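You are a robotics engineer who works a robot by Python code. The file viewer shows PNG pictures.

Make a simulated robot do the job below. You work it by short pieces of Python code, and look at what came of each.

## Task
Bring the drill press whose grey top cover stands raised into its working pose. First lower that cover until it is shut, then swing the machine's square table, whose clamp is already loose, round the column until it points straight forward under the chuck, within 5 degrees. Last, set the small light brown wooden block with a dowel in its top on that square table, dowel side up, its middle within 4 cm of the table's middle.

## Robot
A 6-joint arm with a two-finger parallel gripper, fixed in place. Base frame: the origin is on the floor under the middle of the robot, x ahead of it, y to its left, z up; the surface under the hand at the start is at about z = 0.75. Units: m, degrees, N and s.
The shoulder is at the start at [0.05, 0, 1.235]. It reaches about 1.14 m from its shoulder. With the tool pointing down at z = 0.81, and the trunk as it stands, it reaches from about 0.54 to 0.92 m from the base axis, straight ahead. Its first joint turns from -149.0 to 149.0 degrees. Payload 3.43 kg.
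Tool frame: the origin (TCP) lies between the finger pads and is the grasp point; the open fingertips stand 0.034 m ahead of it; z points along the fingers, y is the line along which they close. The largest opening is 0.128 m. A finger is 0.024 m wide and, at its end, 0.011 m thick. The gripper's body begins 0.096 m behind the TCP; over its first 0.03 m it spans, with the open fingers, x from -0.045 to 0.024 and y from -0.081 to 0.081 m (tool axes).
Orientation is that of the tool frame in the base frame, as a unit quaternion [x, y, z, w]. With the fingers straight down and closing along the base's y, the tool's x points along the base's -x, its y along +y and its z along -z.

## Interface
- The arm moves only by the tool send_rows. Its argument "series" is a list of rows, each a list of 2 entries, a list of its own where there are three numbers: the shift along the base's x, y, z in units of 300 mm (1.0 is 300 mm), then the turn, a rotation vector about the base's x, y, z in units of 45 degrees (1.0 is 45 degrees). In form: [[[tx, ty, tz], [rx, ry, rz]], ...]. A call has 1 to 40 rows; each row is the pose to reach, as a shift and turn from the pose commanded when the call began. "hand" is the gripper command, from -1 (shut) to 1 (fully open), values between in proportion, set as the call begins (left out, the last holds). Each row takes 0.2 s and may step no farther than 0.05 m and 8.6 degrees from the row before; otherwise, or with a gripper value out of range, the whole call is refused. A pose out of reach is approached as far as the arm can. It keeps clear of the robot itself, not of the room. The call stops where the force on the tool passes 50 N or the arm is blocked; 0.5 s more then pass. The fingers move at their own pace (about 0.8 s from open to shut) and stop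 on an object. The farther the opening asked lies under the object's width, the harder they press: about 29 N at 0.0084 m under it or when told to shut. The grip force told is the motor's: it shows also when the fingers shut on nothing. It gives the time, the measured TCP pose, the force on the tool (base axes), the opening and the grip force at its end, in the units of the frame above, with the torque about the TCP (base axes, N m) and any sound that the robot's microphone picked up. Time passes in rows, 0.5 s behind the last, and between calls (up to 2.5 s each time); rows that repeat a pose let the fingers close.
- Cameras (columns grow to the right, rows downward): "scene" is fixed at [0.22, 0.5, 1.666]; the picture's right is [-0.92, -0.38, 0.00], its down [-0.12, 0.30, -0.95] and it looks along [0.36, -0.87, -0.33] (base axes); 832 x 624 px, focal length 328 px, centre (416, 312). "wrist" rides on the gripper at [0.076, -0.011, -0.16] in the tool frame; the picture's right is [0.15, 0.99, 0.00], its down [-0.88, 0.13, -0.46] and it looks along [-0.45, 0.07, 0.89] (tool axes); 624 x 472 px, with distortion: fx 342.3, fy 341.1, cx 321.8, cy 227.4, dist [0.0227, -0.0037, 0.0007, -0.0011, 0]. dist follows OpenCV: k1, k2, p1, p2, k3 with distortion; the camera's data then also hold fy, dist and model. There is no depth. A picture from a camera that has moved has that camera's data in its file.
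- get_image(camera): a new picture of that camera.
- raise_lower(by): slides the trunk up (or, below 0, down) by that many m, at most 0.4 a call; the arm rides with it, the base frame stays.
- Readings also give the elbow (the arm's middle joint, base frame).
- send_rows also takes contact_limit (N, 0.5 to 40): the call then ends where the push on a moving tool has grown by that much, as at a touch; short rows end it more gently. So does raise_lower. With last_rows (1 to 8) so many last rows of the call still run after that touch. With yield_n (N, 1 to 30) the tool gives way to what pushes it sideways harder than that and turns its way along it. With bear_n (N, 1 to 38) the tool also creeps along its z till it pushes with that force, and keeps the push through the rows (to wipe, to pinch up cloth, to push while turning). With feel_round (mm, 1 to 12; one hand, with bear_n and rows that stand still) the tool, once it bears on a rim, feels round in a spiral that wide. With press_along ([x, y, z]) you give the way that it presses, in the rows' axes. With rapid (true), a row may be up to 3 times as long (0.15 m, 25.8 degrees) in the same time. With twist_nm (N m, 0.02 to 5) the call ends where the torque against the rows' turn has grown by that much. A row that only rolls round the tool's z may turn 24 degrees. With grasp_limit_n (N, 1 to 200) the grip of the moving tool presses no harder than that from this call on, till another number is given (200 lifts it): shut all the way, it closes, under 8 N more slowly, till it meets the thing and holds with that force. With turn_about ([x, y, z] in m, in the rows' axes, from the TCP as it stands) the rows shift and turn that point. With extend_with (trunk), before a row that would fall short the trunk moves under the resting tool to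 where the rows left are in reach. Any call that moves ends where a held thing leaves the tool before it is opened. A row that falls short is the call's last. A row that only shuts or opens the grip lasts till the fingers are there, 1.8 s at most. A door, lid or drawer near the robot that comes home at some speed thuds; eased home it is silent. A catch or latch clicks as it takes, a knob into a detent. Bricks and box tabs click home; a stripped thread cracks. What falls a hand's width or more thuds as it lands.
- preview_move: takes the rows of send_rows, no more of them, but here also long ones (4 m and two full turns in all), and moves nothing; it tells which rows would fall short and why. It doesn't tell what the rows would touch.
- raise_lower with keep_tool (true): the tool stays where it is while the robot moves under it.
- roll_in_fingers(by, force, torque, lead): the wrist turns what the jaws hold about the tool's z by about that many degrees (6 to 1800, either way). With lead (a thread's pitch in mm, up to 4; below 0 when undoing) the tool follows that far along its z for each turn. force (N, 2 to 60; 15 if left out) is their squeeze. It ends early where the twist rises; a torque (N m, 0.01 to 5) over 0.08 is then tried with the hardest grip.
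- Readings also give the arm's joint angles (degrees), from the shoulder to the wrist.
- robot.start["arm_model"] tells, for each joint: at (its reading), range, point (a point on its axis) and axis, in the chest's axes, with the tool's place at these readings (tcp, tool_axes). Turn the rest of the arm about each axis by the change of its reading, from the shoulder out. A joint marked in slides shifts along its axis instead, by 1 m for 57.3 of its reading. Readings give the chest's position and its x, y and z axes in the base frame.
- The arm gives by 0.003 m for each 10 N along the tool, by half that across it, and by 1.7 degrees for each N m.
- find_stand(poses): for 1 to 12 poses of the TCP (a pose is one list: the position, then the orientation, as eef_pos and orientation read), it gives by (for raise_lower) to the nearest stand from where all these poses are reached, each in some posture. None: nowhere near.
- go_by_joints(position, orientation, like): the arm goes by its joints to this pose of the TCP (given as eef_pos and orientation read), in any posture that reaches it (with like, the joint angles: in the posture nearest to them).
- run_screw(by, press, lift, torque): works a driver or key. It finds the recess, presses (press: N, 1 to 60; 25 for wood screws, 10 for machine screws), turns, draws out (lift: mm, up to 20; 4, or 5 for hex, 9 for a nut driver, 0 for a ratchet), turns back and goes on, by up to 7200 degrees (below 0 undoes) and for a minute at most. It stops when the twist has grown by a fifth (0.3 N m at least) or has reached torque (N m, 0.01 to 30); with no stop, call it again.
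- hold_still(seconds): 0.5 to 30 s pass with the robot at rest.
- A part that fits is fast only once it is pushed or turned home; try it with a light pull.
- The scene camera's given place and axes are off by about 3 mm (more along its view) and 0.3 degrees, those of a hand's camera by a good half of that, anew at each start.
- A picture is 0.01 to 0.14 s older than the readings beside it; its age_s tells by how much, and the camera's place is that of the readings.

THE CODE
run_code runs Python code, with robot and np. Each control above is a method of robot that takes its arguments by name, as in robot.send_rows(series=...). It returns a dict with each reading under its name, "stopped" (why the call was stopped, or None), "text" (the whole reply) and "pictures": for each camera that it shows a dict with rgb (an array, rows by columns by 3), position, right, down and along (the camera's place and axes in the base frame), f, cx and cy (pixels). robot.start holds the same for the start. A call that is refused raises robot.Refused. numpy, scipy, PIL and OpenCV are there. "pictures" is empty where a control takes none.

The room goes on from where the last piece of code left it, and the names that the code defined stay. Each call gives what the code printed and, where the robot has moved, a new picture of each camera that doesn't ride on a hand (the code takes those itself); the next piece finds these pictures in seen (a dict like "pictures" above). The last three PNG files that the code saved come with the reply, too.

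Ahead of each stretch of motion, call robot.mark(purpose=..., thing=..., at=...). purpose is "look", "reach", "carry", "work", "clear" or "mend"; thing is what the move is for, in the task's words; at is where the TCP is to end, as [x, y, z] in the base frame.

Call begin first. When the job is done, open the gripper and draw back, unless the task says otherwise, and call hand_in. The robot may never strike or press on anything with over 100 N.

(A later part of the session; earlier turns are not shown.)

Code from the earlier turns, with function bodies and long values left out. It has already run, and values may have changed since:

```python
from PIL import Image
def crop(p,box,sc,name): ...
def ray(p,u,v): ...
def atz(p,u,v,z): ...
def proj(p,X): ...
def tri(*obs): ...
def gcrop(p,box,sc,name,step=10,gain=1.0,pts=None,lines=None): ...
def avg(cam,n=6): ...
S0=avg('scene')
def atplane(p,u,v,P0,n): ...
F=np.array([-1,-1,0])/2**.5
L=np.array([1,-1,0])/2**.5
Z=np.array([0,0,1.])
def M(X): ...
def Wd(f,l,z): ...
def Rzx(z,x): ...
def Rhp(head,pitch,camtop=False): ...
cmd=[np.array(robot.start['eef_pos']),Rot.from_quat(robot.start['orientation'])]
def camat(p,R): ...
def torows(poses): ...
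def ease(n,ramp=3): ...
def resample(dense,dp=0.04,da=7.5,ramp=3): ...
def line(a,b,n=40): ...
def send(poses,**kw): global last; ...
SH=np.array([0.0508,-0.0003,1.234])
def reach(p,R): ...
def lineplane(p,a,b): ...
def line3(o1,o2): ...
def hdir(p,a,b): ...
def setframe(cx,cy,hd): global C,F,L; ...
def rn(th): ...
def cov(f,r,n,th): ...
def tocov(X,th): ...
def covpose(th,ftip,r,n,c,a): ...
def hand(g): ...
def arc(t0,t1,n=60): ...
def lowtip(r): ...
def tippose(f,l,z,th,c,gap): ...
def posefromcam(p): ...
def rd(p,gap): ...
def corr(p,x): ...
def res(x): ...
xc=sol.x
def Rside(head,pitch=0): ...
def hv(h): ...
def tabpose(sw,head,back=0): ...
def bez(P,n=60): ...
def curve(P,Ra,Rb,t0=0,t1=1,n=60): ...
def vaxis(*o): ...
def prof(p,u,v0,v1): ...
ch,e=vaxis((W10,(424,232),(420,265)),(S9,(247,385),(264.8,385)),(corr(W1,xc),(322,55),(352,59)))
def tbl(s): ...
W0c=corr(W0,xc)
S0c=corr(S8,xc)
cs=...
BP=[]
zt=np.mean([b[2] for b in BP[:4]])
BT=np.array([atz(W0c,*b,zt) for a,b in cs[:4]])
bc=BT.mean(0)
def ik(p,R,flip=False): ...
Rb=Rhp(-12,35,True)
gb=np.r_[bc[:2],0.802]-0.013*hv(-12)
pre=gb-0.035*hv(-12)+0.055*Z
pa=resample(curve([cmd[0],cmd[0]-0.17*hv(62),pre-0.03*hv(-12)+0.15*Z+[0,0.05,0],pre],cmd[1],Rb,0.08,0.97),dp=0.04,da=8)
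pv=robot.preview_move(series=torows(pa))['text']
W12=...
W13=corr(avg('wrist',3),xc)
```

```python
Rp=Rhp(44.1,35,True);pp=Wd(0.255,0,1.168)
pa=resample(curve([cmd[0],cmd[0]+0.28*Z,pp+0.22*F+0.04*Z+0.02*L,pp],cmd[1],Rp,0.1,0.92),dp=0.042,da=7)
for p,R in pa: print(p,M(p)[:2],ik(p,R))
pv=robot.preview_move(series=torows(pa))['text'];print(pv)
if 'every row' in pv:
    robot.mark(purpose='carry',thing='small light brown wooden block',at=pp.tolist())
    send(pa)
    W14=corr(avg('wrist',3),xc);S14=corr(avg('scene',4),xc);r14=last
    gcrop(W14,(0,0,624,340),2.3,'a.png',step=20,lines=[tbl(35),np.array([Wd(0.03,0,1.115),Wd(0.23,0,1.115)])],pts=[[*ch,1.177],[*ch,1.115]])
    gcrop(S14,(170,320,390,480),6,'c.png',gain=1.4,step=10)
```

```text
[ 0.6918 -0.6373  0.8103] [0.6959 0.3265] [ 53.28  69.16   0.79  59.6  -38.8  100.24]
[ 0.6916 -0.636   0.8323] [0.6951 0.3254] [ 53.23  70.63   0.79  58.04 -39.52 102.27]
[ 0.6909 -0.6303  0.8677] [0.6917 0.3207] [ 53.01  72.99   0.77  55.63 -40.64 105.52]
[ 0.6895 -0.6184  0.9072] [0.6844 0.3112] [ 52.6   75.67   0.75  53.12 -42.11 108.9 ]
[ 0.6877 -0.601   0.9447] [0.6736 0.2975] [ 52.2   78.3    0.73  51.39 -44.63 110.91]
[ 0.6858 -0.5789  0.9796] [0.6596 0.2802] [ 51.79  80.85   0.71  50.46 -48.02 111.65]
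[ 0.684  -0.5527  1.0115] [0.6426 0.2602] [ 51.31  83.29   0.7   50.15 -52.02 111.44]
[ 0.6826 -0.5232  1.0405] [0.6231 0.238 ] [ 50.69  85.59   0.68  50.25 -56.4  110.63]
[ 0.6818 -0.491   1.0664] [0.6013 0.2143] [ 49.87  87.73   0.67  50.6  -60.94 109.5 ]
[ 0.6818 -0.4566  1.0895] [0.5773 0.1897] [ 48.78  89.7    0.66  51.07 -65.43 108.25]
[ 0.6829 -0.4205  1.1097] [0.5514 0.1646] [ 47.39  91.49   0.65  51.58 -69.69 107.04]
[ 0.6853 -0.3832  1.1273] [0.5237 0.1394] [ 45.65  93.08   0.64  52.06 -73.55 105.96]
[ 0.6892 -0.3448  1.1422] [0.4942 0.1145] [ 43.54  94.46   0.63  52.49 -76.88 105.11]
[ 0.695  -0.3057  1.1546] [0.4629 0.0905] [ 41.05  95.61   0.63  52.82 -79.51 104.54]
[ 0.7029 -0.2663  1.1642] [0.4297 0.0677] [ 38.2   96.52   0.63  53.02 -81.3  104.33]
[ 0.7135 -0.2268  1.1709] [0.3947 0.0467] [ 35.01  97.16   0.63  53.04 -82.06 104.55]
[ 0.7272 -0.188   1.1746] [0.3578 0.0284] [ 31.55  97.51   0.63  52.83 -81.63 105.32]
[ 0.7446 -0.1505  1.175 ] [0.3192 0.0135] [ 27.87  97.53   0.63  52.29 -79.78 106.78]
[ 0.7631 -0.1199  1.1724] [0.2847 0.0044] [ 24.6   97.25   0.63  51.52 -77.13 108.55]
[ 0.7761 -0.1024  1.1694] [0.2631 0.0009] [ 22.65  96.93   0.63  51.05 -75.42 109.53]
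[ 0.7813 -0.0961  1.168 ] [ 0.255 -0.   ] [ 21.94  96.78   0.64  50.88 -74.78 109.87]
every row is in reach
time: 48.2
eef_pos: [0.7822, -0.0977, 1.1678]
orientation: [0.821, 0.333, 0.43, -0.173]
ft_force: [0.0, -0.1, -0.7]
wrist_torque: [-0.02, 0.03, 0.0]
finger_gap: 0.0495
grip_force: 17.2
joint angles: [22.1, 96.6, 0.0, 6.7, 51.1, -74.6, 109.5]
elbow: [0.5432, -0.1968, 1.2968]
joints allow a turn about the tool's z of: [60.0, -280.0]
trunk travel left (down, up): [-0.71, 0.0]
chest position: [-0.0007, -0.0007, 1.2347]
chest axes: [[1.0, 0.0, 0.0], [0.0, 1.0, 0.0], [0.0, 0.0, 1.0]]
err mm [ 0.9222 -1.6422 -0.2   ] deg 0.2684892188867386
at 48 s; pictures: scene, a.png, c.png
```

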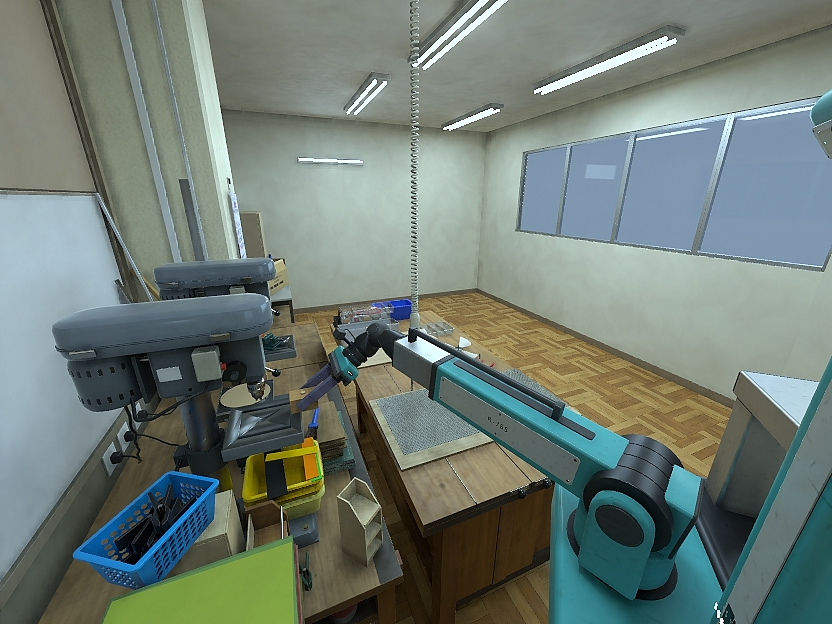

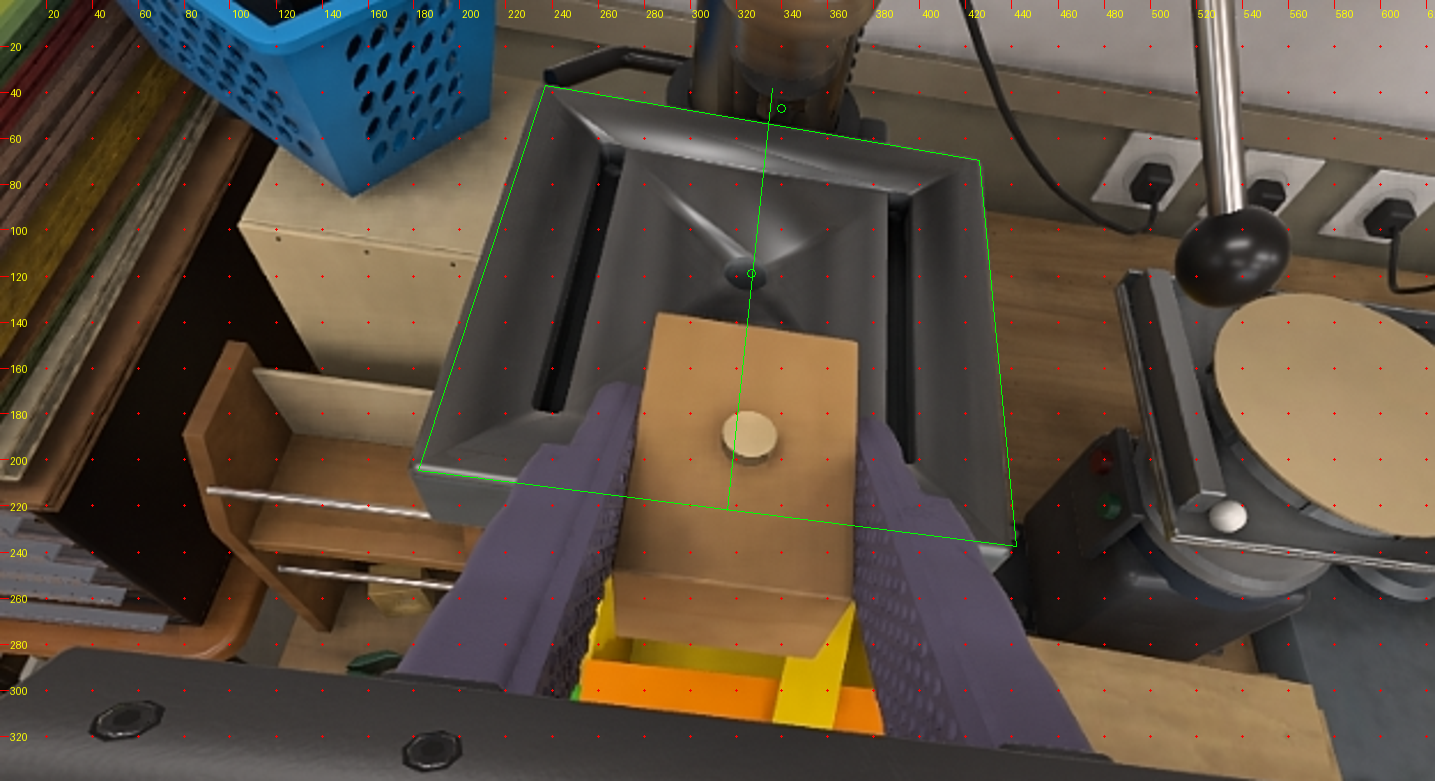

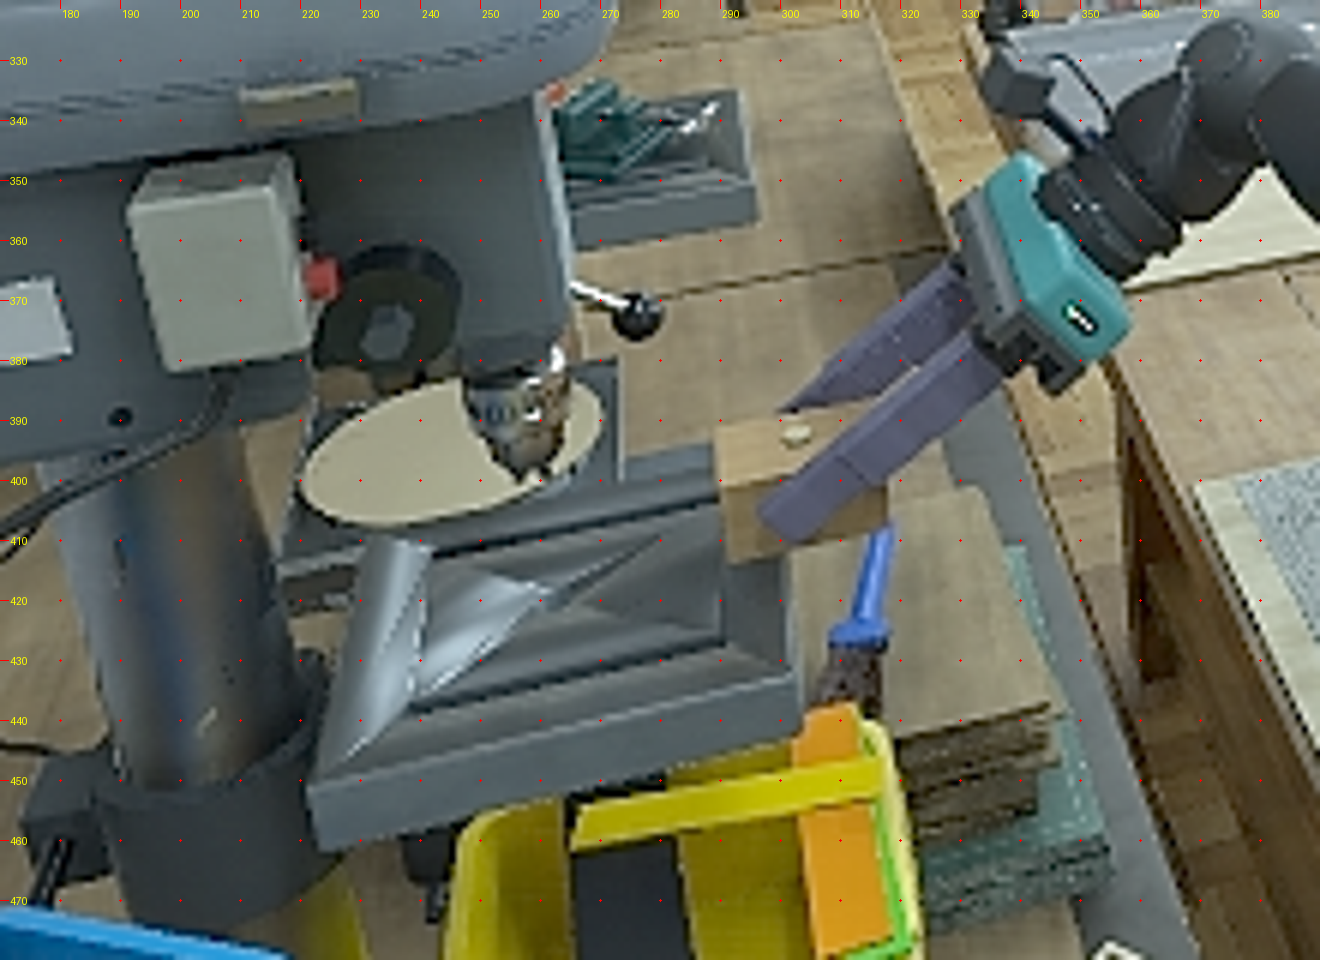

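```python
q=Wd(0.151,-0.003,1.158)
robot.mark(purpose='carry',thing='small light brown wooden block',at=Wd(0.151,-0.003,1.152).tolist())
r=send(resample(curve([cmd[0],Wd(0.22,-0.002,1.161),Wd(0.16,-0.003,1.161),q],Rp,Rp),dp=0.02,ramp=2))
if r['stopped'] is None and np.linalg.norm(r['ft_force'])<4:
    send([(Wd(0.151,-0.003,z),Rp) for z in (1.156,1.154,1.1525,1.151,1.150,1.149)],contact_limit=3)
W15=corr(avg('wrist',3),xc);S15=corr(avg('scene',4),xc);r15=last
gcrop(W15,(0,0,624,340),2,'a.png',step=20,lines=[tbl(35)])
gcrop(S15,(170,320,390,480),6,'c.png',gain=1.4,step=10)
```

```text
time: 50.2
eef_pos: [0.8554, -0.0229, 1.1563]
orientation: [0.821, 0.333, 0.429, -0.173]
ft_force: [0.6, -0.9, -1.6]
wrist_torque: [-0.03, 0.04, 0.02]
finger_gap: 0.0495
grip_force: 17.5
joint angles: [13.9, 95.3, 0.0, 9.3, 48.8, -67.6, 114.0]
elbow: [0.614, -0.1408, 1.2889]
joints allow a turn about the tool's z of: [50.0, -280.0]
trunk travel left (down, up): [-0.71, 0.0]
chest position: [-0.0007, -0.0007, 1.2347]
chest axes: [[1.0, 0.0, 0.0], [0.0, 1.0, 0.0], [0.0, 0.0, 1.0]]
err mm [ 1.5248 -1.3715 -1.7   ] deg 0.1680855005037387
time: 51.8
eef_pos: [0.855, -0.023, 1.1524]
orientation: [0.821, 0.333, 0.429, -0.173]
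ft_force: [0.3, -0.5, 1.3]
wrist_torque: [-0.05, 0.06, 0.04]
finger_gap: 0.0495
grip_force: 17.6
joint angles: [13.9, 94.9, 0.0, 9.3, 48.9, -67.3, 113.7]
elbow: [0.6143, -0.1383, 1.2861]
joints allow a turn about the tool's z of: [50.0, -280.0]
trunk travel left (down, up): [-0.71, 0.0]
chest position: [-0.0008, -0.0007, 1.2347]
chest axes: [[1.0, 0.0, 0.0001], [0.0, 1.0, 0.0], [-0.0001, 0.0, 1.0]]
stopped in row 6: the force on the tool changed by as much as was asked; the commanded pose now lies on the row's line, as far along as the tool got
err mm [ 1.1248 -1.4715  3.4   ] deg 0.1680855005037387
at 52 s; pictures: scene, a.png, c.png
```

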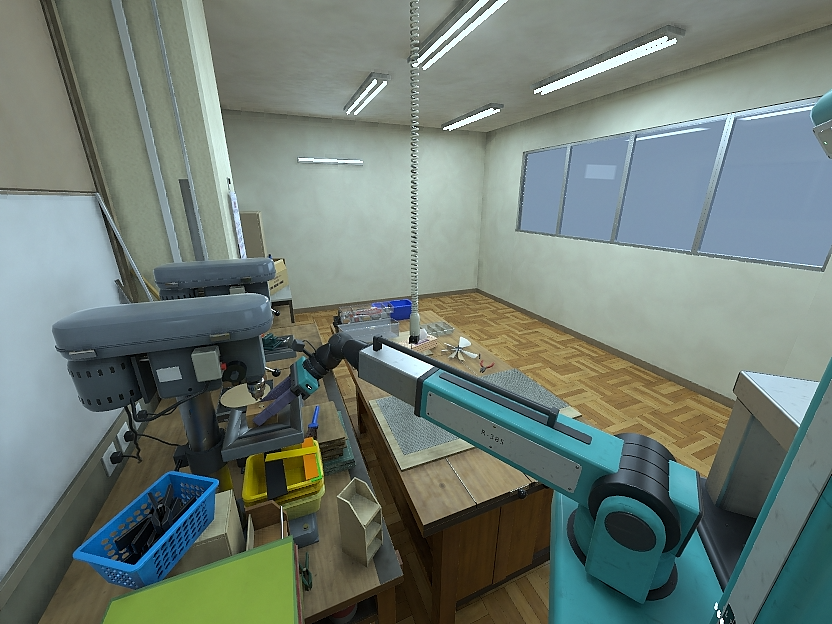

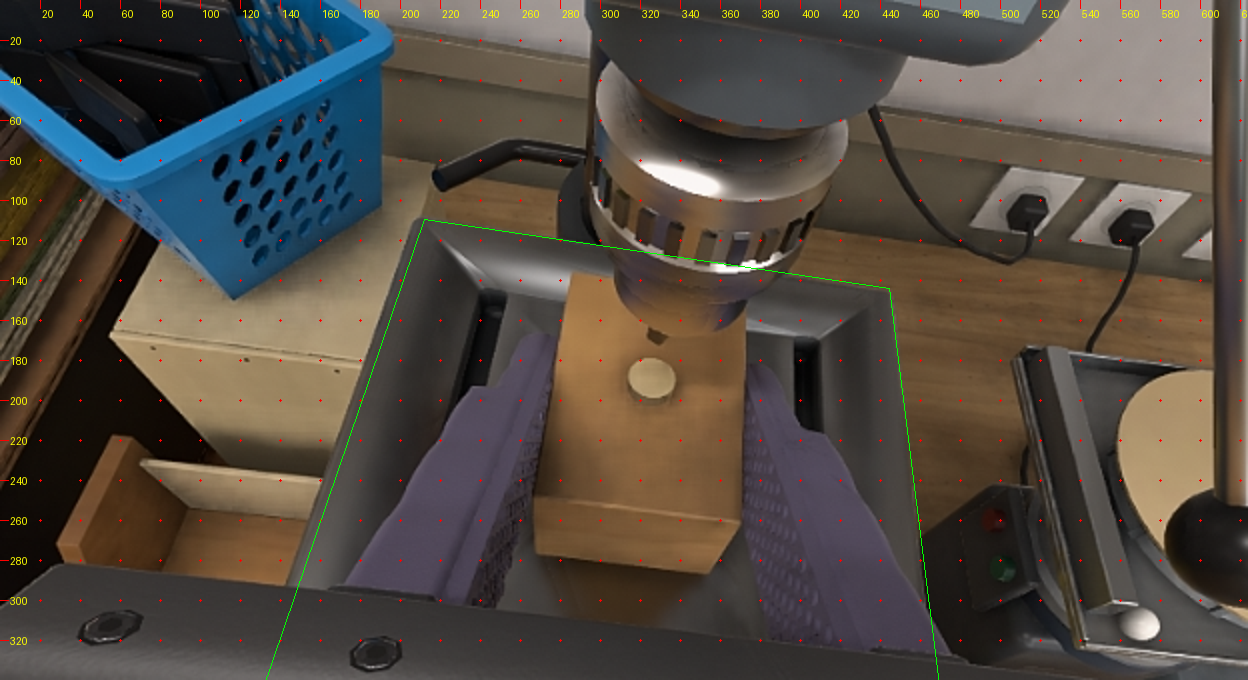

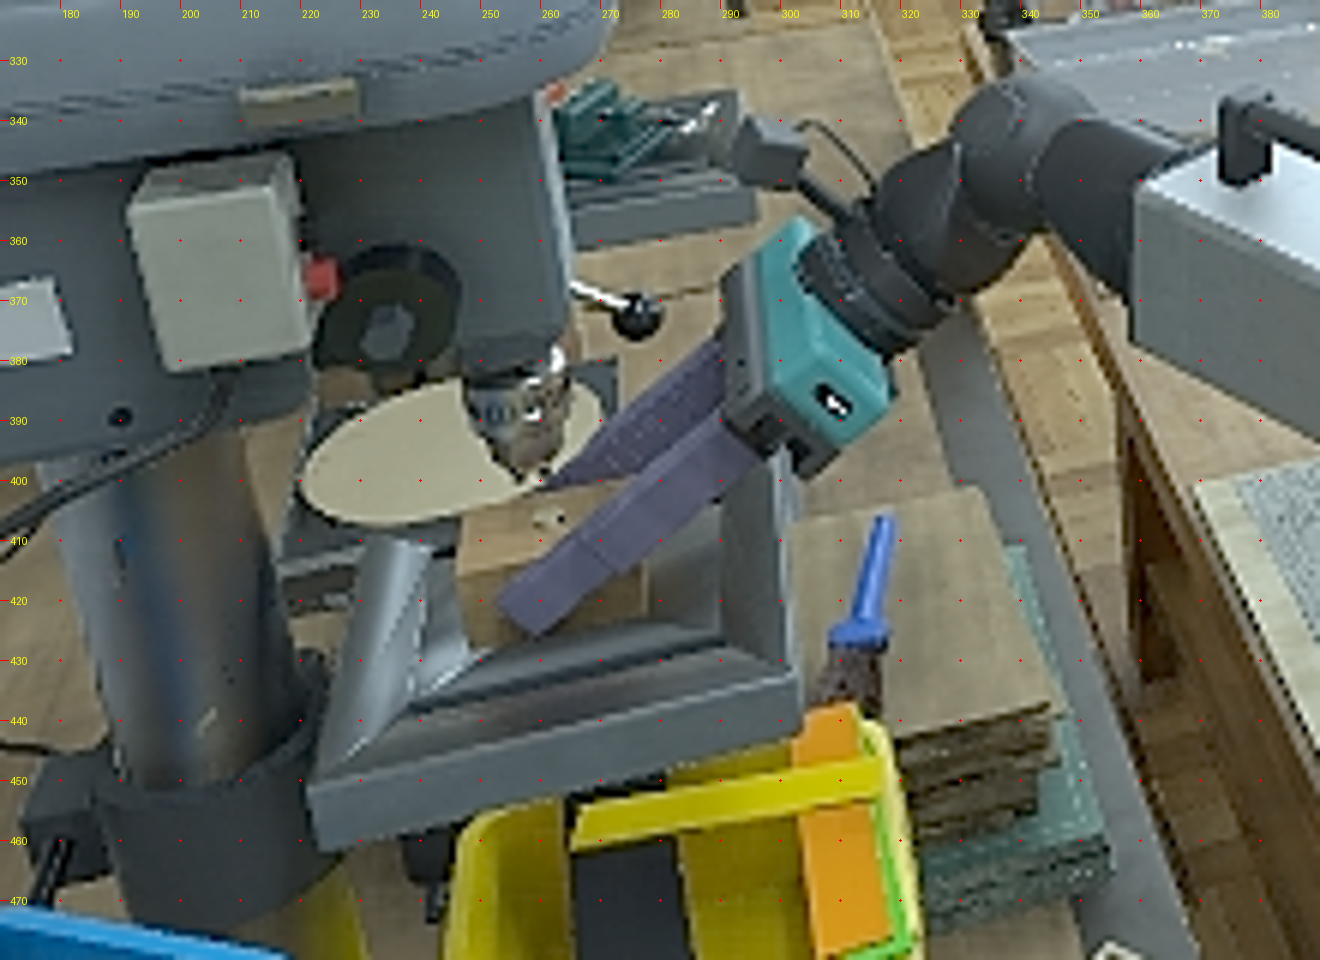

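```python
out=Wd(0.31,-0.001,1.215)
robot.mark(purpose='clear',thing='small light brown wooden block',at=out.tolist())
send([tuple(cmd)],hand=hand(0.10))
send(resample(line(cmd,(out,cmd[1])),dp=0.032,ramp=2))
W16=corr(avg('wrist',3),xc);S16=corr(avg('scene',6),xc)
gcrop(W16,(0,0,624,340),2.2,'a.png',step=20,lines=[tbl(35)])
gcrop(S16,(30,260,390,500),4,'c.png',gain=1.3,step=20)
d=np.abs(S16['rgb'].astype(int)-S0['rgb'].astype(int)).max(2)
Image.fromarray(np.clip(d*4,0,255).astype(np.uint8)).resize((1248,936)).save('b.png')
```

```text
time: 53.0
eef_pos: [0.8548, -0.0229, 1.1522]
orientation: [0.822, 0.333, 0.429, -0.173]
ft_force: [0.3, 0.7, 0.1]
mean force: [0.17, -0.13, 0.54]
wrist_torque: [0.0, 0.01, 0.0]
finger_gap: 0.1003
grip_force: 0.1
joint angles: [13.8, 94.9, 0.0, 9.3, 48.8, -67.4, 113.8]
elbow: [0.6143, -0.1383, 1.2861]
joints allow a turn about the tool's z of: [50.0, -280.0]
trunk travel left (down, up): [-0.71, 0.0]
chest position: [-0.0008, -0.0007, 1.2347]
chest axes: [[1.0, 0.0, 0.0001], [0.0, 1.0, 0.0], [-0.0001, 0.0, 1.0]]
err mm [-0.2  0.1 -0.2] deg 0.0653312875922969
time: 55.0
eef_pos: [0.7409, -0.1345, 1.2159]
orientation: [0.822, 0.333, 0.429, -0.173]
ft_force: [-0.6, -0.3, 0.6]
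wrist_torque: [0.0, -0.02, 0.0]
finger_gap: 0.1003
grip_force: 0.0
joint angles: [26.7, 101.3, 0.0, 5.9, 51.6, -81.2, 110.4]
elbow: [0.5107, -0.2303, 1.3397]
joints allow a turn about the tool's z of: [60.0, -280.0]
trunk travel left (down, up): [-0.71, 0.0]
chest position: [-0.0008, -0.0007, 1.2347]
chest axes: [[1.0, 0.0, 0.0001], [0.0, 1.0, 0.0], [-0.0001, 0.0, 1.0]]
err mm [-0.1849 -0.8852  0.9   ] deg 0.0653312875922969
at 55 s; pictures: scene, a.png, c.png, b.png
```

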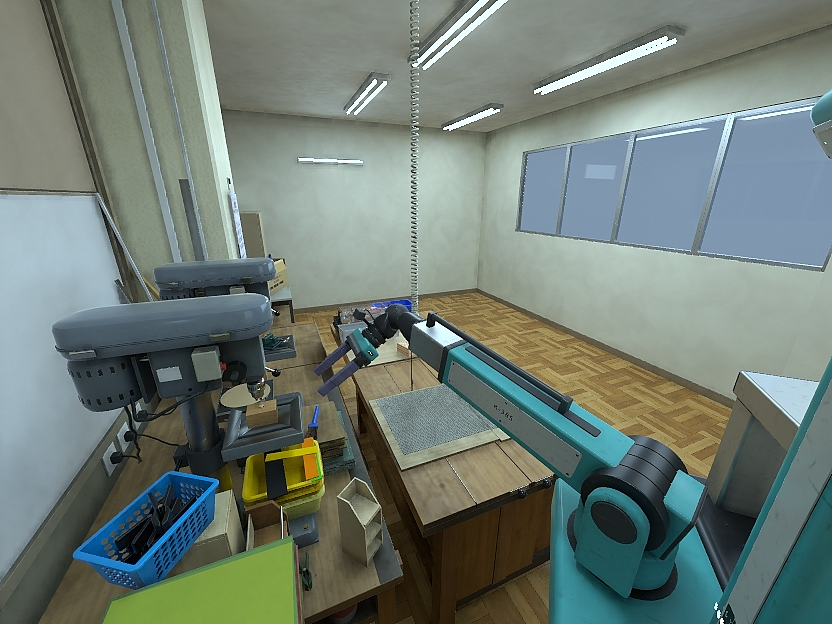

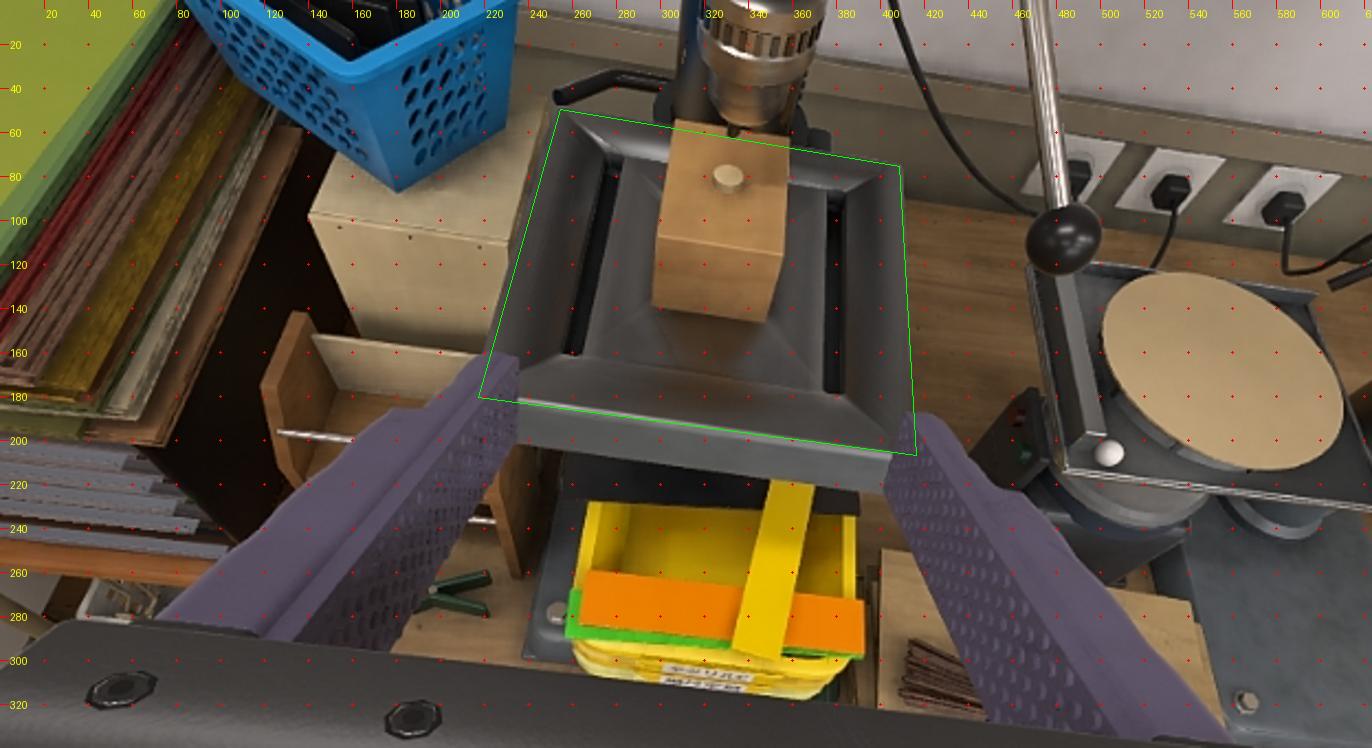

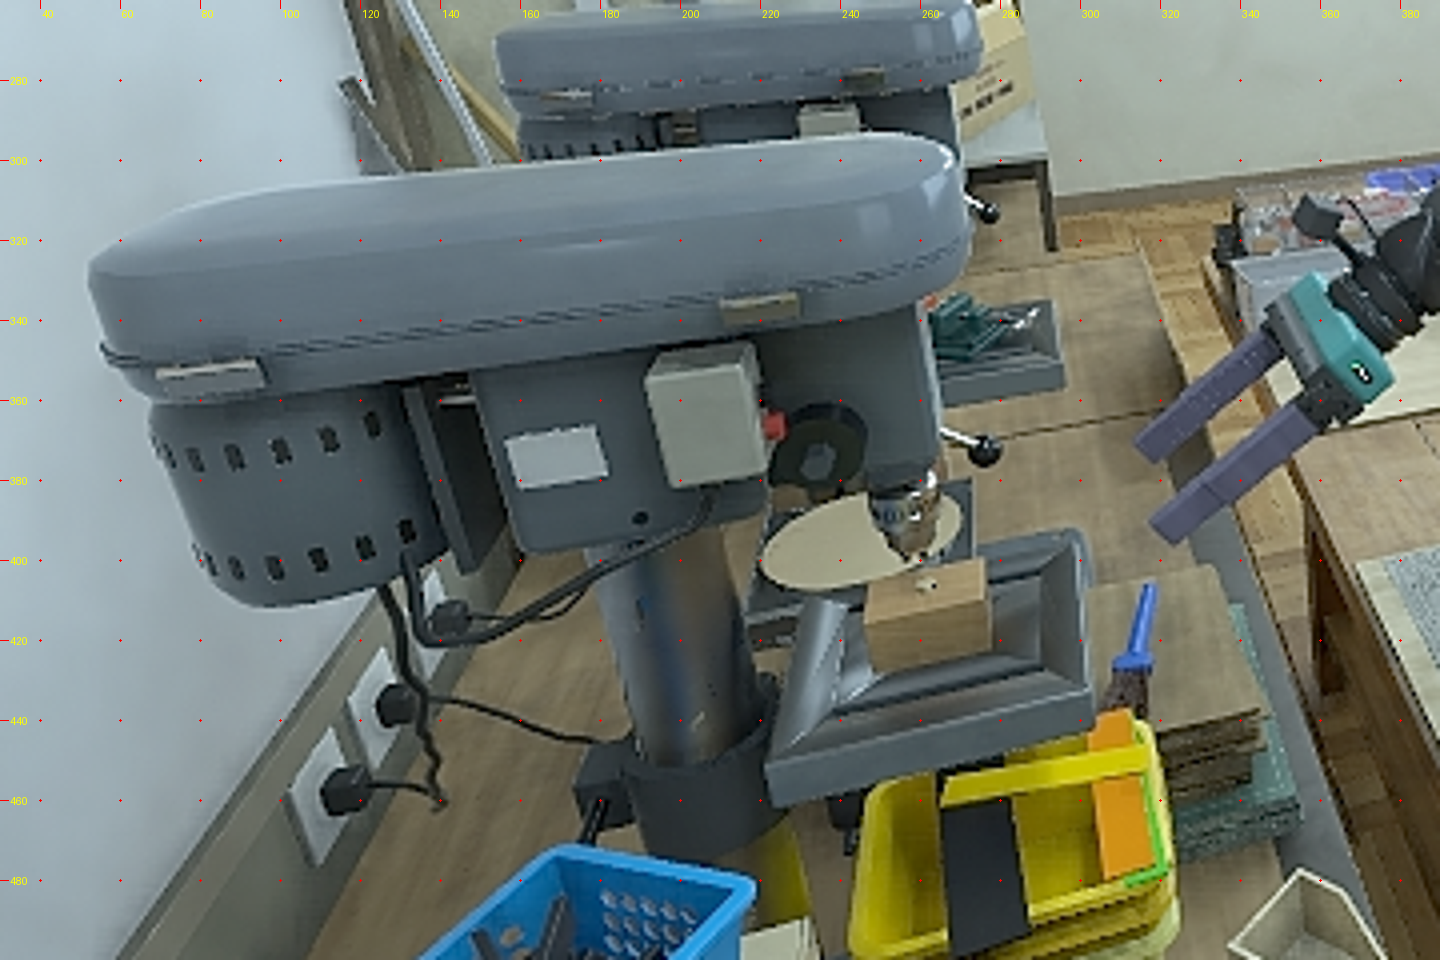

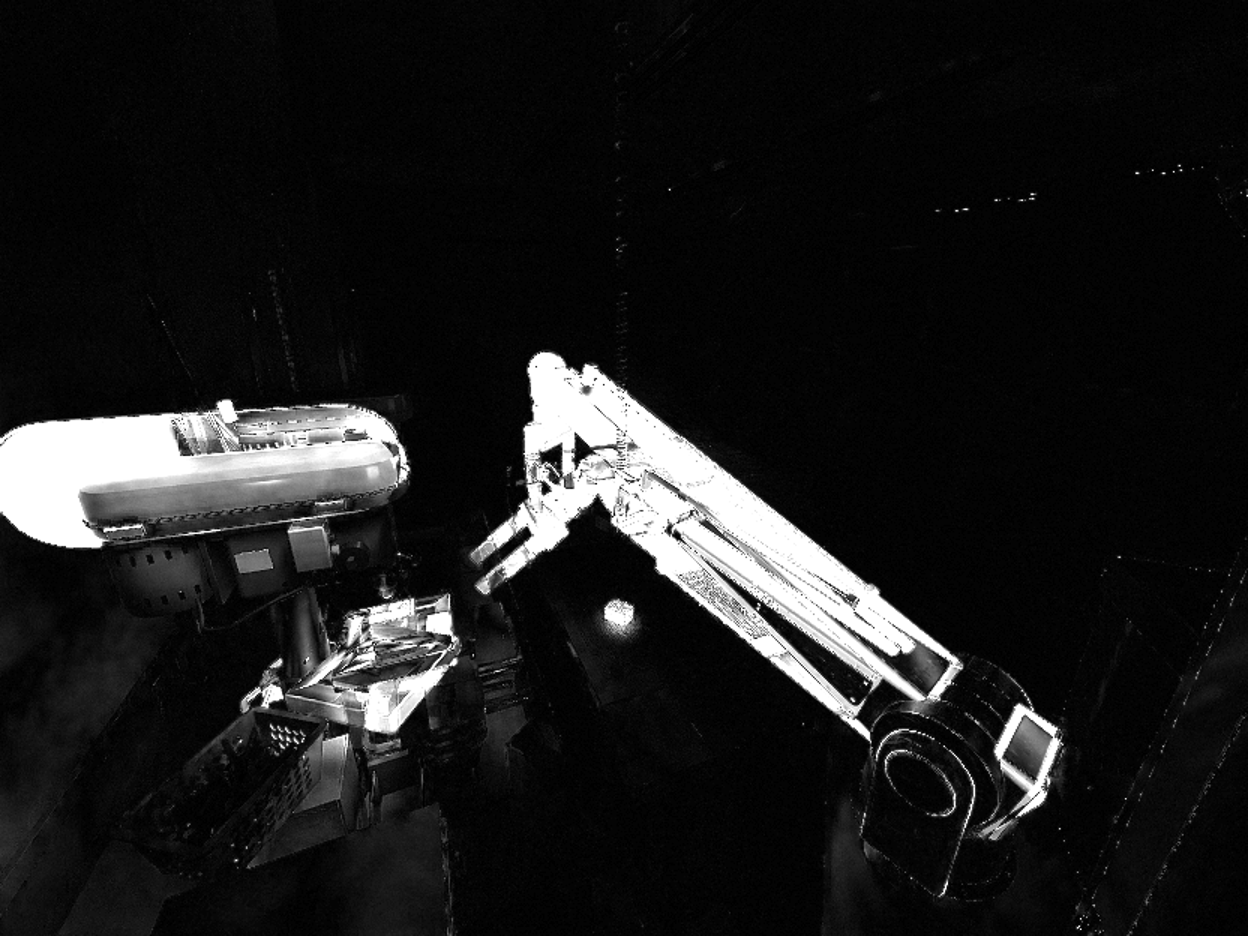

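```python
X,e=tri((S16,261.5,405.5),(W16,331,80));print('dowel',M(X),e,'table middle',M(tbl(35)[:4].mean(0)))
print('slots',hdir(W16,(278,76),(260,160)),hdir(W16,(380,87),(379,178)),'front edge',hdir(W16,(236,182),(405,205))-90,'near side',hdir(S16,(221.5,451.5),(302.5,432.5)))
print('slot middle',M(np.mean([atz(W16,*uv,1.115) for uv in [(278,76),(260,160),(380,87),(379,178)]],0)))
```

```text
dowel [ 0.1388 -0.0031  1.1612] [0.0003, 0.0003] table middle [ 0.1397 -0.0002  1.1138]
slots 44.09158695458889 43.97884864886122 front edge 44.28074029531746 near side 44.07762929448582
slot middle [ 0.1432 -0.0019  1.115 ]
at 55 s; pictures: none, as the robot has not moved
```

Request:
hand_in()

```text
Handed in.
```

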